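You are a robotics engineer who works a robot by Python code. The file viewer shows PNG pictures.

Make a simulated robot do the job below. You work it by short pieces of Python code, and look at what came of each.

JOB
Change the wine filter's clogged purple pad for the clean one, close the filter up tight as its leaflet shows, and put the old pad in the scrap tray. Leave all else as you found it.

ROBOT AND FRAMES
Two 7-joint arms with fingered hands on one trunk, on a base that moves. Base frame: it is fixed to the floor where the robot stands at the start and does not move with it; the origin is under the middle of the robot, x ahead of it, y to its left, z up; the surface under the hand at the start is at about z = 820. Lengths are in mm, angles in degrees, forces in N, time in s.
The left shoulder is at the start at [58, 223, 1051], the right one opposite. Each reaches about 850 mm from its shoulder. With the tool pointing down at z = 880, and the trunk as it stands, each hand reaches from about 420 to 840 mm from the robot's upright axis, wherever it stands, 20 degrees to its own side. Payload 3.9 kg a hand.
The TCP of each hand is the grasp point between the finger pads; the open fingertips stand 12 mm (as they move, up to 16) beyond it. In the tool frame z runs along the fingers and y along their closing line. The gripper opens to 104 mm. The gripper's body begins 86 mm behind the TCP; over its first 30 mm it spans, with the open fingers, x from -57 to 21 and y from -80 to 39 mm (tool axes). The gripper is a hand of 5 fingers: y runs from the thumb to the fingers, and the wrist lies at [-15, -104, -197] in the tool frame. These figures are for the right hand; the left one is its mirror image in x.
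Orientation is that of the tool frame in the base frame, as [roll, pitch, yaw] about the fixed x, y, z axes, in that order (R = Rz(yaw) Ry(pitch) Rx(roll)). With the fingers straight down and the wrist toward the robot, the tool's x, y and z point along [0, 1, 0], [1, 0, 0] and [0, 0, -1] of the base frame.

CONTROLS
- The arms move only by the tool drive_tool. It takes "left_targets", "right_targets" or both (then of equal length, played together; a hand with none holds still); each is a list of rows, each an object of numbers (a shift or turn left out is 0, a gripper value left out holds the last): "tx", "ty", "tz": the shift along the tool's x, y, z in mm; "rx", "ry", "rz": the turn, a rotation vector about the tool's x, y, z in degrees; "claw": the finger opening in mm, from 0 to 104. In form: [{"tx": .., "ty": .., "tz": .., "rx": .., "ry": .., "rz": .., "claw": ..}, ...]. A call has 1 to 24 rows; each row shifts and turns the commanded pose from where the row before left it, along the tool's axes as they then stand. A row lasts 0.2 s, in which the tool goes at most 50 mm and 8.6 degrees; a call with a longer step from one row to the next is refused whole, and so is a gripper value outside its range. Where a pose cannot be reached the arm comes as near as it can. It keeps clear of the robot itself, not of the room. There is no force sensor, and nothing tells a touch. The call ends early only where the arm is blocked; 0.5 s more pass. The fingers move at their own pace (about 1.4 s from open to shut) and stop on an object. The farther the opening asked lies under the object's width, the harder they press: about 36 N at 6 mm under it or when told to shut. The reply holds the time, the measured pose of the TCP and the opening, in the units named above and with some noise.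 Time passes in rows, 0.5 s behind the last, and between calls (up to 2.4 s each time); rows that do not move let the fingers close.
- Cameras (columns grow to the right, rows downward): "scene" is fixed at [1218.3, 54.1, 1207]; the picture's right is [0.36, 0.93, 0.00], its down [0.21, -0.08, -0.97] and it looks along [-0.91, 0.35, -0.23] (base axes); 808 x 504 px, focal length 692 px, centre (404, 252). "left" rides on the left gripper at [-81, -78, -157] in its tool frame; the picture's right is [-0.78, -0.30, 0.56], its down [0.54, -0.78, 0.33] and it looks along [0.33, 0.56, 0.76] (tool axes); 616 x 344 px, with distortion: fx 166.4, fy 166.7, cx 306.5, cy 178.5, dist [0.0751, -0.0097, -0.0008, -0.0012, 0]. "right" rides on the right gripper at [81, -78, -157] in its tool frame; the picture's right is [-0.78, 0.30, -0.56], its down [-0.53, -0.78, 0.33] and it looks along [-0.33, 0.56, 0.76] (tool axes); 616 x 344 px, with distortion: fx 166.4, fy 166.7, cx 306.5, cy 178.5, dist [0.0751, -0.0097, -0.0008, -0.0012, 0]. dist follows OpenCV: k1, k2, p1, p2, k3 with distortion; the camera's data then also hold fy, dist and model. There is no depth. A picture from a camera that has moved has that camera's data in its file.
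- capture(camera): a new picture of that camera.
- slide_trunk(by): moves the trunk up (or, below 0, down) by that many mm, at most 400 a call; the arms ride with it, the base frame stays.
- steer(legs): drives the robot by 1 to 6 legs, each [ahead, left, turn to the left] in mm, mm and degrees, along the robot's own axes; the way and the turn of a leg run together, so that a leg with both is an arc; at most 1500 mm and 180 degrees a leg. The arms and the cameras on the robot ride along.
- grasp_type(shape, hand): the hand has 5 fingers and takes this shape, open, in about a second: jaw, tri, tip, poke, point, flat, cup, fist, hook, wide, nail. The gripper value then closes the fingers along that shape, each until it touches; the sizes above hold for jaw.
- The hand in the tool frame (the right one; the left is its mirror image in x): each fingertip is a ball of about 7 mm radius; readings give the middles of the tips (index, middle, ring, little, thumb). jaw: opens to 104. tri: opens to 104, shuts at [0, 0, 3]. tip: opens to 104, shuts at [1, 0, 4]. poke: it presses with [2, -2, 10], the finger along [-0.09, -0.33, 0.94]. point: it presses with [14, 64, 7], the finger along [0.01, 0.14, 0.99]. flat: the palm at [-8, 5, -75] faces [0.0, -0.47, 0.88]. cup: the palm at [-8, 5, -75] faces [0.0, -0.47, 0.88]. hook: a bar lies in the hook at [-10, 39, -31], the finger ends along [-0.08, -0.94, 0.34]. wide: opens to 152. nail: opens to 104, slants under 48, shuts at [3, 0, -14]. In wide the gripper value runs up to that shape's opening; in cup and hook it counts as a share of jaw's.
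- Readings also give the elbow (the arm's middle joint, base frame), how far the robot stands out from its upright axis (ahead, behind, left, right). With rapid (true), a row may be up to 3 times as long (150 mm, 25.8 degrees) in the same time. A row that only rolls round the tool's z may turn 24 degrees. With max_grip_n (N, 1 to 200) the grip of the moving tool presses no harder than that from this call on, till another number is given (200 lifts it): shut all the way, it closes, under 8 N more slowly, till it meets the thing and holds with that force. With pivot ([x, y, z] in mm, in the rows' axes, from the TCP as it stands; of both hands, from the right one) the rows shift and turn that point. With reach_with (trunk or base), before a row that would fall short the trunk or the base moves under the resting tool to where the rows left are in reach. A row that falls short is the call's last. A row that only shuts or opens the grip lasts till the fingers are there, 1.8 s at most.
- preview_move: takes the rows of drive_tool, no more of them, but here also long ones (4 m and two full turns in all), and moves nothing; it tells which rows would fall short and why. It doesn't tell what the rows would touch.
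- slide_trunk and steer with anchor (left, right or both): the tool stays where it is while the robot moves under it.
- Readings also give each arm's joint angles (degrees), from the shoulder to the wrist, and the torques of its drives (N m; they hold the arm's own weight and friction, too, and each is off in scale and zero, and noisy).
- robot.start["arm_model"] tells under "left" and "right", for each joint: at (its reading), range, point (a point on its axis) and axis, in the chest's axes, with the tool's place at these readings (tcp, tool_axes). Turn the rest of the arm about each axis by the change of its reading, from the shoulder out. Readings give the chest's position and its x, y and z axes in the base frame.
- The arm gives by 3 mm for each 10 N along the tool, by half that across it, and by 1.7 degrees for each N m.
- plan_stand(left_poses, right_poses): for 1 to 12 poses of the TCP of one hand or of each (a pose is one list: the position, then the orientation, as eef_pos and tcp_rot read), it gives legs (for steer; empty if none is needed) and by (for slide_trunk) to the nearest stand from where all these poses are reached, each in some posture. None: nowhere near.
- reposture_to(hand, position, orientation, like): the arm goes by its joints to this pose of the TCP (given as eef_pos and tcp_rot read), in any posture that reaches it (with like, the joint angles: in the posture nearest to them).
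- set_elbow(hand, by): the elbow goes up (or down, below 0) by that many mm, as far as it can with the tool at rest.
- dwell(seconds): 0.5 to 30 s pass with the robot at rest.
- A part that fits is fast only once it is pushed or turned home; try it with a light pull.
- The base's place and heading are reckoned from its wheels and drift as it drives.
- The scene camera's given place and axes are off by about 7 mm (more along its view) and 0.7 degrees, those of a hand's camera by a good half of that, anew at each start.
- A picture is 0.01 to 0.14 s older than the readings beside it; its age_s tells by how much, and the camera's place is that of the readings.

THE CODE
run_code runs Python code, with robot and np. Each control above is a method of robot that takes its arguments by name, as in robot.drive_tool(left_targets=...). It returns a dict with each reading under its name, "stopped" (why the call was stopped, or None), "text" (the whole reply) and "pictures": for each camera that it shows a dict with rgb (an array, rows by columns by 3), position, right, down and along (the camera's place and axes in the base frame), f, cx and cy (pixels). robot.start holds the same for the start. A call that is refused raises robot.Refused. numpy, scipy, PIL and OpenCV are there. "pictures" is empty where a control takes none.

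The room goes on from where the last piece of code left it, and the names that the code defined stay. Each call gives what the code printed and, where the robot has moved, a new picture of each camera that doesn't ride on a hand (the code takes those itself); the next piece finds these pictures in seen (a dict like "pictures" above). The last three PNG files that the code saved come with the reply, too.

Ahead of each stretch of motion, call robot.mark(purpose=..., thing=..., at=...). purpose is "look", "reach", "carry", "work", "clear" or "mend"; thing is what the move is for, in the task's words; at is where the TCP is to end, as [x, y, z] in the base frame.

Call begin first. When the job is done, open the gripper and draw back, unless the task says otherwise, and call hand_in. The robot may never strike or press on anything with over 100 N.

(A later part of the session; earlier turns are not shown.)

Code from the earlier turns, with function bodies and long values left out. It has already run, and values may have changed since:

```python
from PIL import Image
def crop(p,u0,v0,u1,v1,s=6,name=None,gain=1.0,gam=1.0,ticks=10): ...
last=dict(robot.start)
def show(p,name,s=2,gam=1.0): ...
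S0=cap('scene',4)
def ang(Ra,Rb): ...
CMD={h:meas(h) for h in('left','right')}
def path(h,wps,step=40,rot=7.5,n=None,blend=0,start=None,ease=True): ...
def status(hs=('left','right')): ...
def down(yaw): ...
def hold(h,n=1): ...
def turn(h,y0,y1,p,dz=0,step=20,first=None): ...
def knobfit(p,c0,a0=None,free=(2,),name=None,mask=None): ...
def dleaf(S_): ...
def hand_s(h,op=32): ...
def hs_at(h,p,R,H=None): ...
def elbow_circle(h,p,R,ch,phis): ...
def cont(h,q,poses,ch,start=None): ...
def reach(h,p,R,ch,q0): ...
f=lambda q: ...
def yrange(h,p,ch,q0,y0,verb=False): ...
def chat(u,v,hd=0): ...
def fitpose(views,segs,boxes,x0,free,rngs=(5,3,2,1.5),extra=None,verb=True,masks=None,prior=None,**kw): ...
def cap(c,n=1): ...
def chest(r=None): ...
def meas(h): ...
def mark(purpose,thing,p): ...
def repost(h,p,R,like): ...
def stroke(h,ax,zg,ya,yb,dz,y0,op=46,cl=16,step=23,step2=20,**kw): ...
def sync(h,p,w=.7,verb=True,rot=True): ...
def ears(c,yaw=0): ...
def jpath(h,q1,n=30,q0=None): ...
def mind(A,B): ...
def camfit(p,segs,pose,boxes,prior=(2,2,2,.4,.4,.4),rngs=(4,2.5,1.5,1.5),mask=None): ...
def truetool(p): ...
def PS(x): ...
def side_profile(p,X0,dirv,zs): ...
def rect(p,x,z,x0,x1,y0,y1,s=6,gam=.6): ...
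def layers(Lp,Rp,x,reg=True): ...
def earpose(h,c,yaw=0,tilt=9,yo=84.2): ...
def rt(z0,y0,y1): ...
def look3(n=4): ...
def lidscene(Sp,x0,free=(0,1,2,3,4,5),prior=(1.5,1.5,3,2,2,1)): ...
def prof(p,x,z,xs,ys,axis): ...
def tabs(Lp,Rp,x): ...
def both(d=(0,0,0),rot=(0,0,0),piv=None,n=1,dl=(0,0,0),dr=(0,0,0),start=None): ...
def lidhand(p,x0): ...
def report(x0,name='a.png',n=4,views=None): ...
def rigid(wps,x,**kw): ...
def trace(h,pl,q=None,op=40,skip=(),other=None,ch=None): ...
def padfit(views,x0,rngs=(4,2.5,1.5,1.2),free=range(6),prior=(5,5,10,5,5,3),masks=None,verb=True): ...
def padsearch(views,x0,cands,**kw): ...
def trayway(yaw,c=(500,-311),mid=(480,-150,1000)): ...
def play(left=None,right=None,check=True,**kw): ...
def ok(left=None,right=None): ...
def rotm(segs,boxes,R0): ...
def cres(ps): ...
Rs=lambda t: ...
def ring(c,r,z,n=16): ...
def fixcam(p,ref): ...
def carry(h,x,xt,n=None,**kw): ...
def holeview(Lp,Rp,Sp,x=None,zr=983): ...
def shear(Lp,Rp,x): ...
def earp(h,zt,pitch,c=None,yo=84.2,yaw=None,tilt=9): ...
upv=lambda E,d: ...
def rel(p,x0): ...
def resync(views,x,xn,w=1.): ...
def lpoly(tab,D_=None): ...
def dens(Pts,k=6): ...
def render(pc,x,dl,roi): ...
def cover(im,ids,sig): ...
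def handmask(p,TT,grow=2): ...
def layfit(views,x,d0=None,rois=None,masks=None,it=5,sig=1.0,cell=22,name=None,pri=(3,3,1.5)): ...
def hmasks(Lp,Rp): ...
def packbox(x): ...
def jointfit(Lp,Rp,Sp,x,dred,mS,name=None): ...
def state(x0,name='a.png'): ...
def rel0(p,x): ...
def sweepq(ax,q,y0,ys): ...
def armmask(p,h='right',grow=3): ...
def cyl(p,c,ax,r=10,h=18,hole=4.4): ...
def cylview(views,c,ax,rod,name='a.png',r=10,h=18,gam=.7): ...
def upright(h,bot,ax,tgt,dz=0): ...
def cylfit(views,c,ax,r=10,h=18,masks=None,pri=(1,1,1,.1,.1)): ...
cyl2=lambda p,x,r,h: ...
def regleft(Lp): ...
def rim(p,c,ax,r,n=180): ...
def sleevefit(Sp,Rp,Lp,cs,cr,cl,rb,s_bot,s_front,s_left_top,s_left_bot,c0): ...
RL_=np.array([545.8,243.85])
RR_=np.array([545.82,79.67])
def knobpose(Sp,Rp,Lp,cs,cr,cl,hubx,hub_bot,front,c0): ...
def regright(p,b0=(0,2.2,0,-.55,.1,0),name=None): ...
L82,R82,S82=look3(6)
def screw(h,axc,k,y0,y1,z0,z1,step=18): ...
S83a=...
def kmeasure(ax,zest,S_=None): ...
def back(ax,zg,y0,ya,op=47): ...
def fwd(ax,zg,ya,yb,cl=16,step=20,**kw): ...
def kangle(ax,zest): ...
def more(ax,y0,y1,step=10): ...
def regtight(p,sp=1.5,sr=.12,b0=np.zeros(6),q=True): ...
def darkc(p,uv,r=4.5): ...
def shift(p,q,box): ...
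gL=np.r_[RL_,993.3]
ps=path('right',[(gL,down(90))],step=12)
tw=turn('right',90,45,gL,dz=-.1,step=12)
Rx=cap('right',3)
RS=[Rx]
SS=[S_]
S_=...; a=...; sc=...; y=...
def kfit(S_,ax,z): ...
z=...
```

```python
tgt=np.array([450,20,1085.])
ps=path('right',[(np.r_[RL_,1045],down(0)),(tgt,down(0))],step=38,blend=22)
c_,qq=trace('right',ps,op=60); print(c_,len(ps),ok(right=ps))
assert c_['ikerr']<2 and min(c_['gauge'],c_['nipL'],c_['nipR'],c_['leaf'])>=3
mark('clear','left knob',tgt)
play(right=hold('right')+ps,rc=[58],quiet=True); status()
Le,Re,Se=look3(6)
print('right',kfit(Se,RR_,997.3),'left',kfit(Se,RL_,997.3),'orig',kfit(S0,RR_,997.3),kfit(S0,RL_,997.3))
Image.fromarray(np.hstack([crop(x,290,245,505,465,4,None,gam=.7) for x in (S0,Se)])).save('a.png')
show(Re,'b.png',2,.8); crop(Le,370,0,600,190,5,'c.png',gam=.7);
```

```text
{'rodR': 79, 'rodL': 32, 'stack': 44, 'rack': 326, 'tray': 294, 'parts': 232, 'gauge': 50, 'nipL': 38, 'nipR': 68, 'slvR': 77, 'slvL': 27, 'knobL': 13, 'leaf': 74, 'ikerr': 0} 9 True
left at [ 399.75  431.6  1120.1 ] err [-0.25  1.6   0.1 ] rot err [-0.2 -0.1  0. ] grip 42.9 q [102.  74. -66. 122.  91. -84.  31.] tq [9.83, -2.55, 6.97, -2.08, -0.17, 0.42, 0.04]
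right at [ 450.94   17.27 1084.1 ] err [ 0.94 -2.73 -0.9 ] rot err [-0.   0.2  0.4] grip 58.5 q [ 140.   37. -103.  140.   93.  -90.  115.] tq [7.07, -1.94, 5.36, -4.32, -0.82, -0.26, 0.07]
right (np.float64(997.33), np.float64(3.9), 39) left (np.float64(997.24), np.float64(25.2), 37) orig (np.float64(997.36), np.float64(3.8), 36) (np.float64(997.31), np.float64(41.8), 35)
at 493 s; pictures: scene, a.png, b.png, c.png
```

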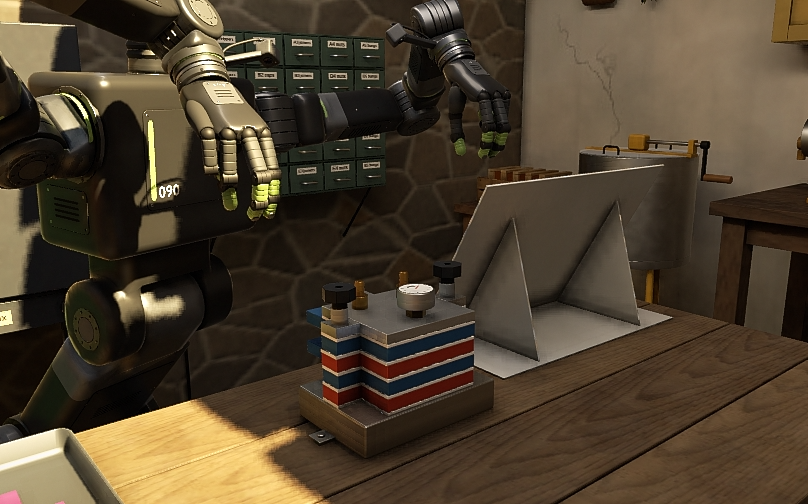

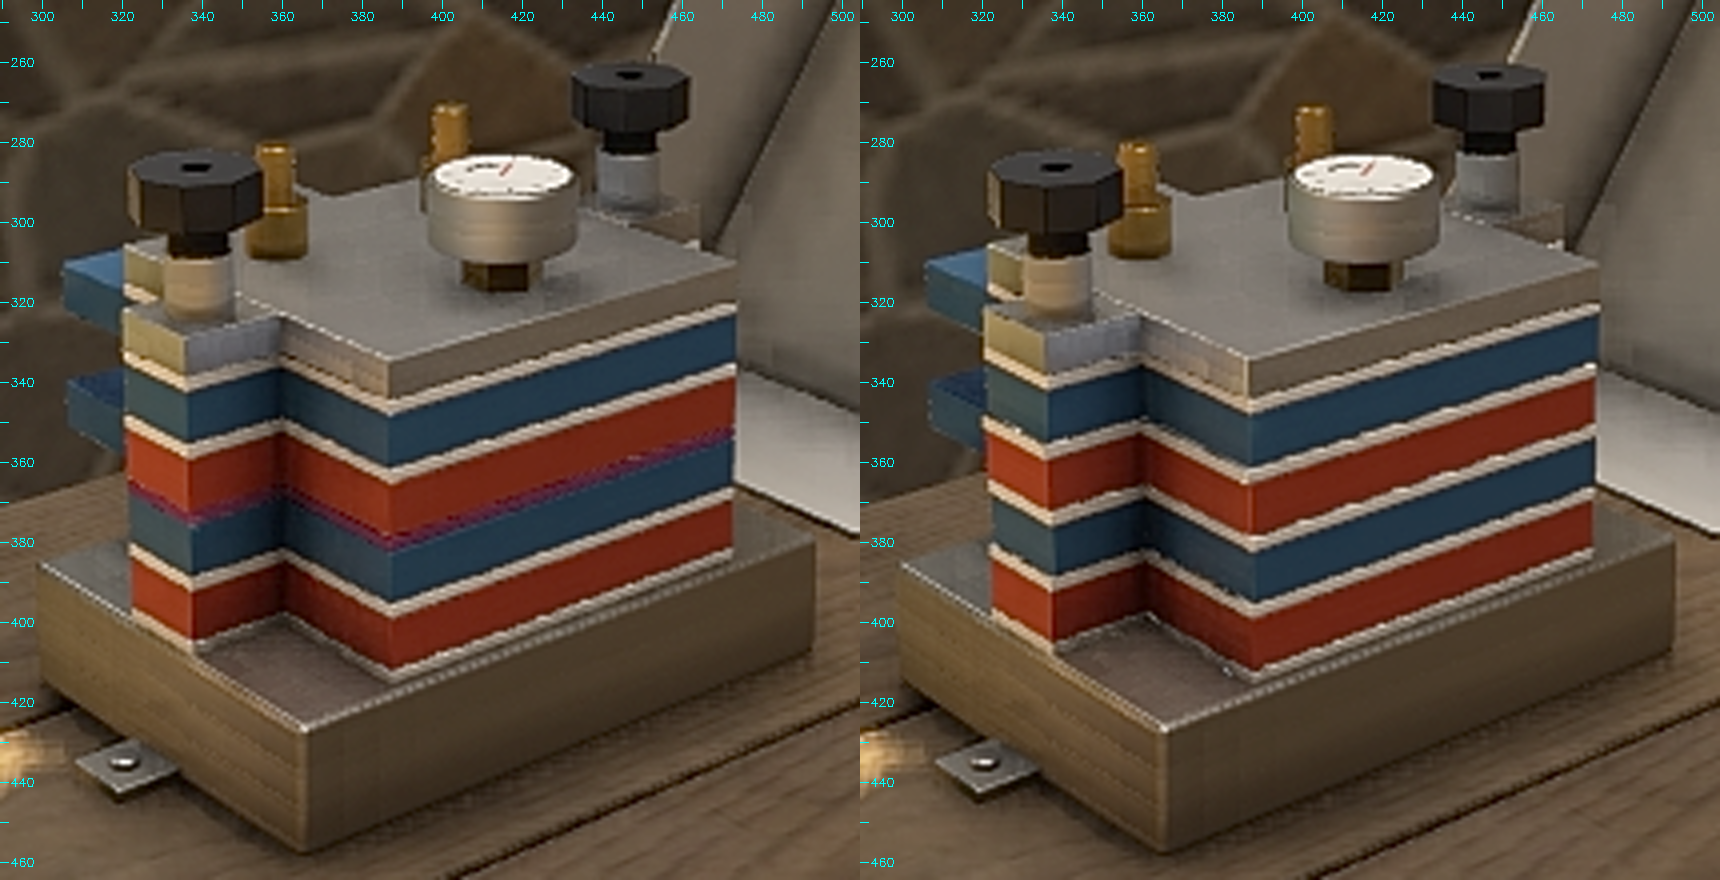

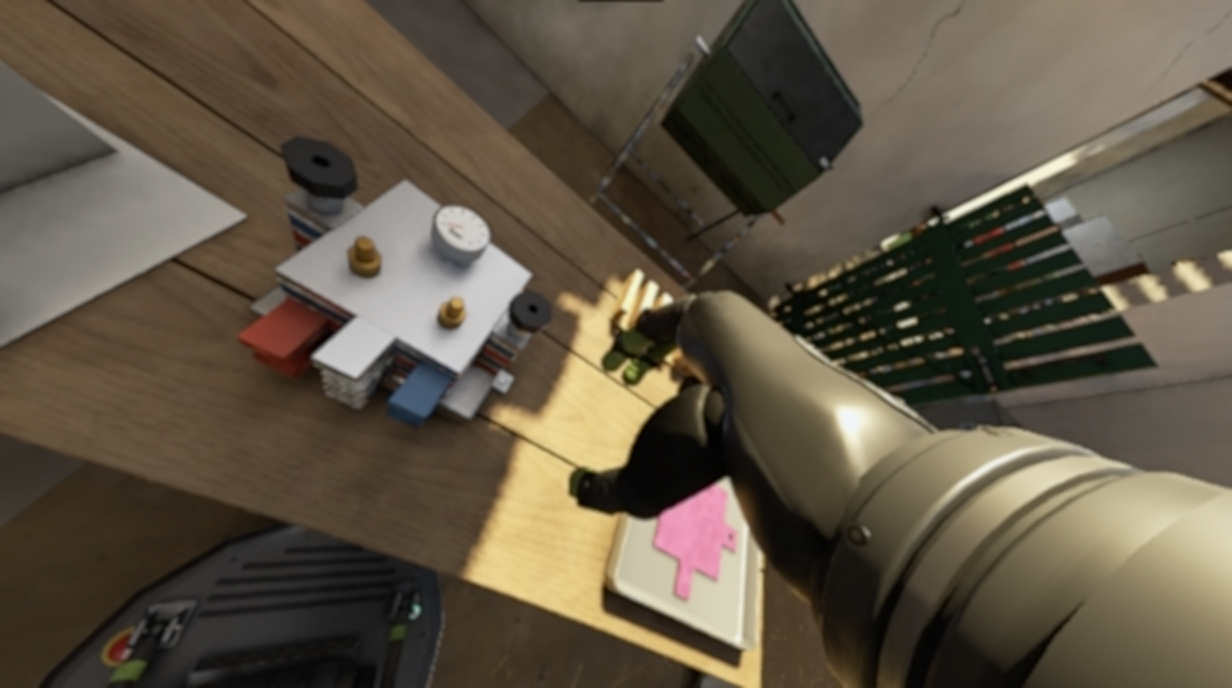

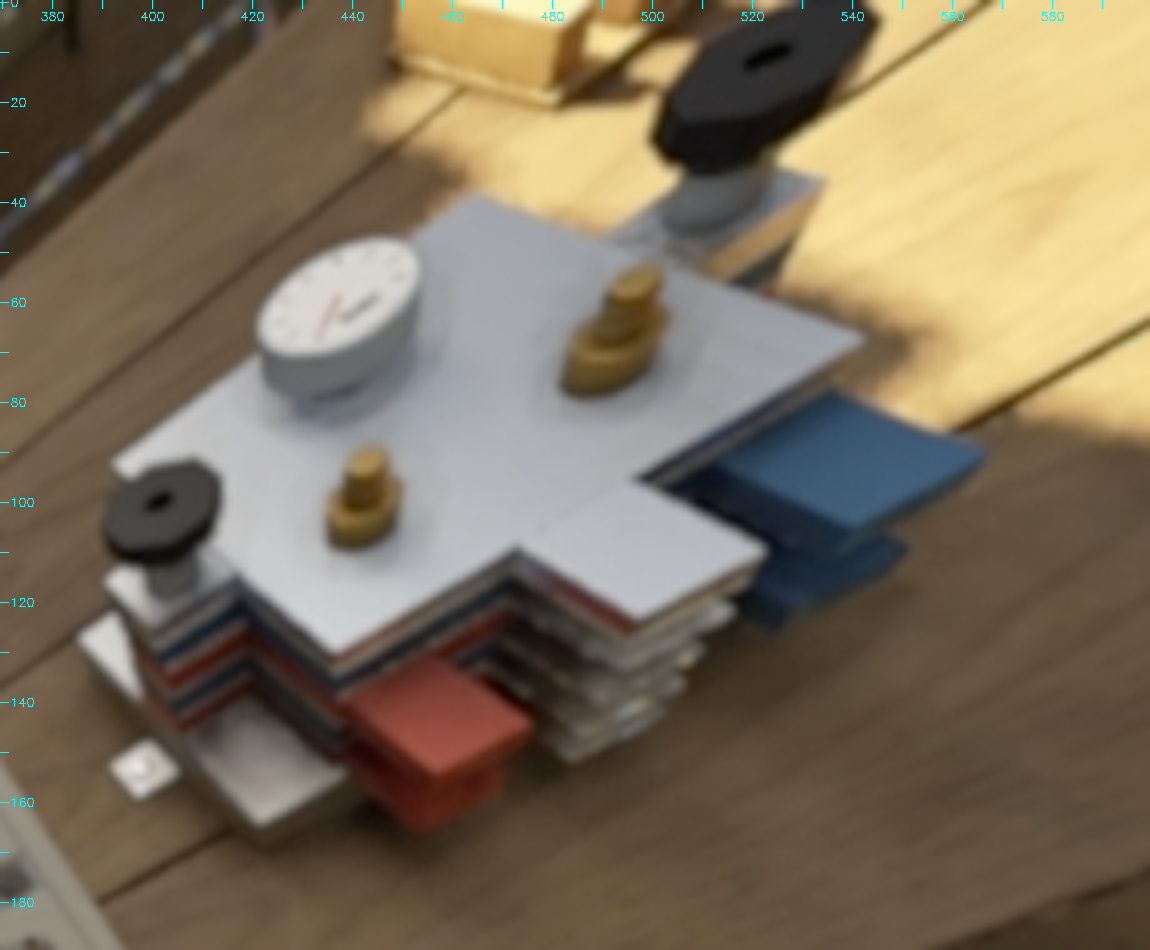

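```python
Image.fromarray(np.vstack([S0['rgb'],Se['rgb']])).resize((1212,1512),Image.BICUBIC).save('a.png')
crop(Re,285,120,400,344,5,'b.png',gam=1.0);
```

```text
at 493 s; pictures: a.png, b.png
```

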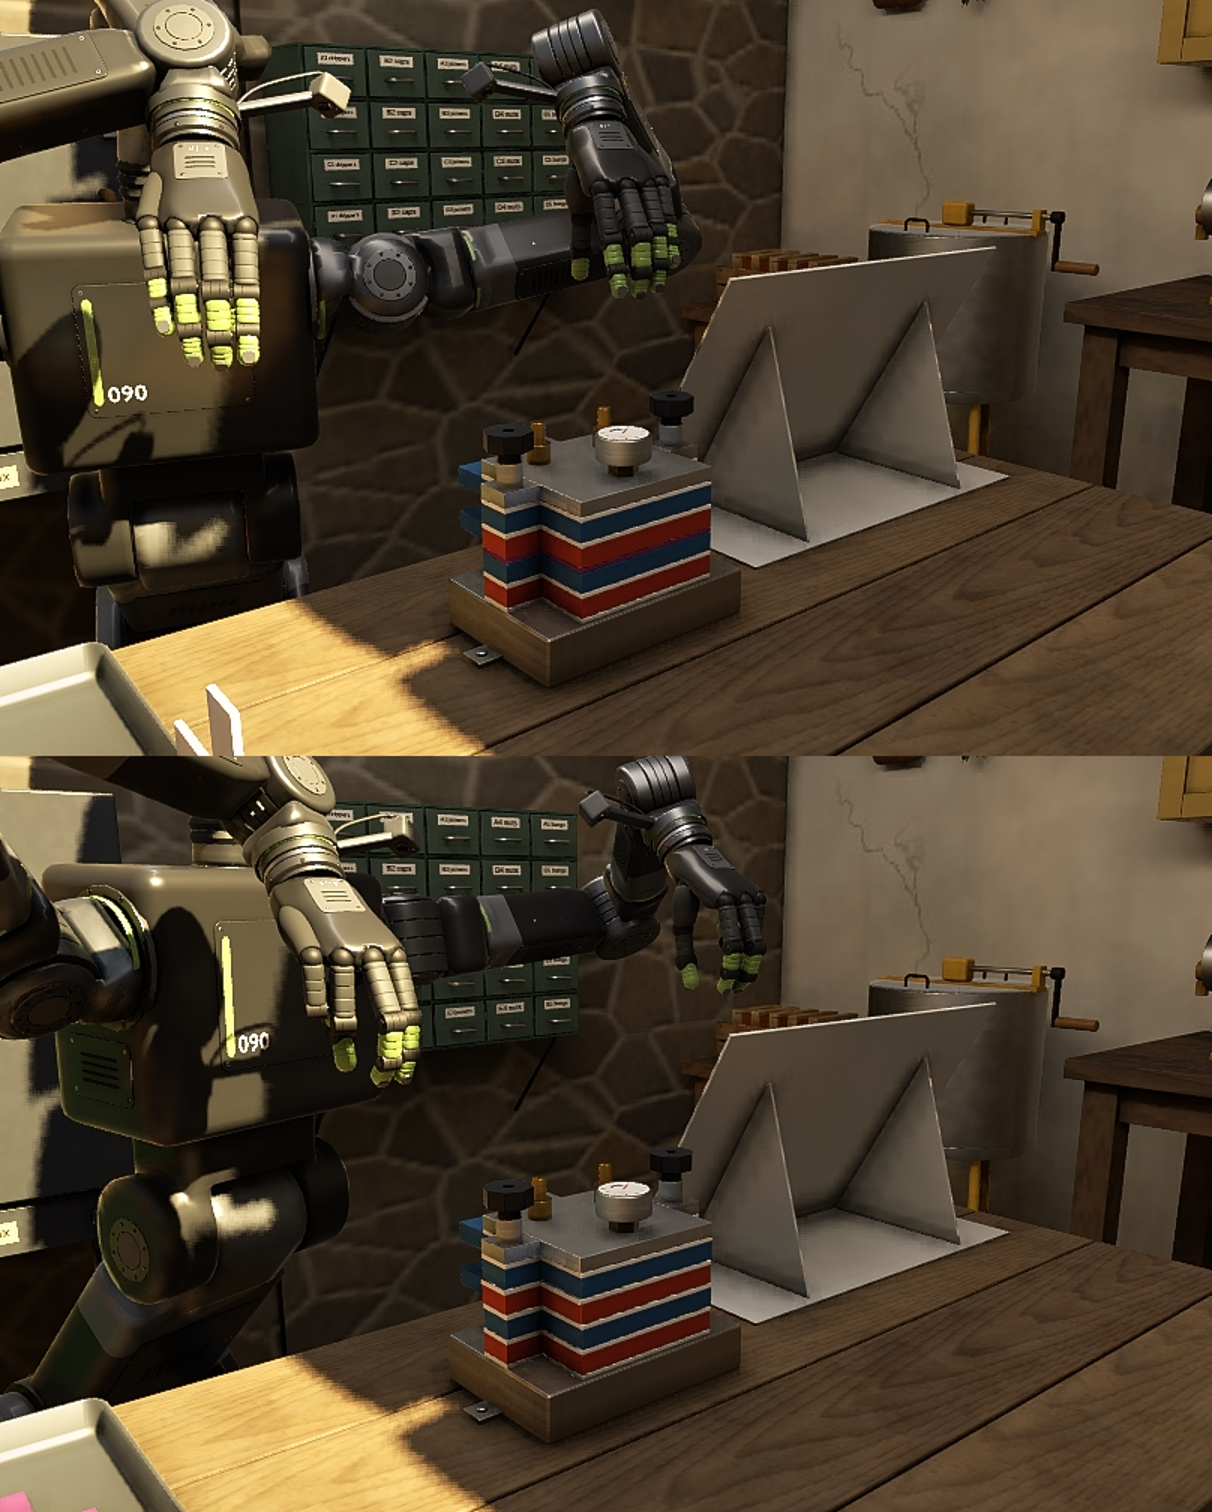

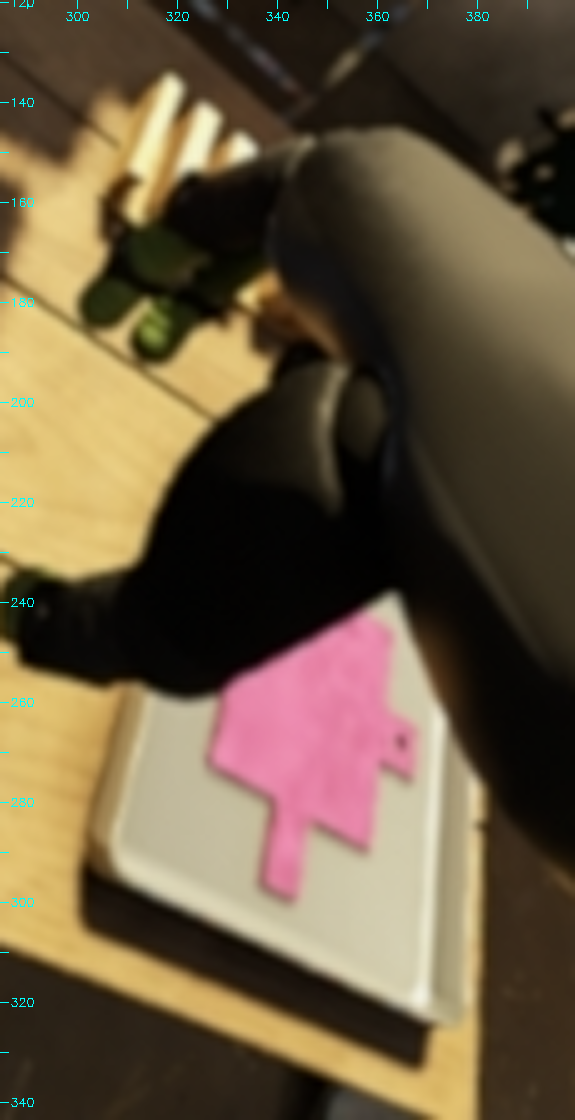

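Request:
hand_in()

```text
Handed in.
```

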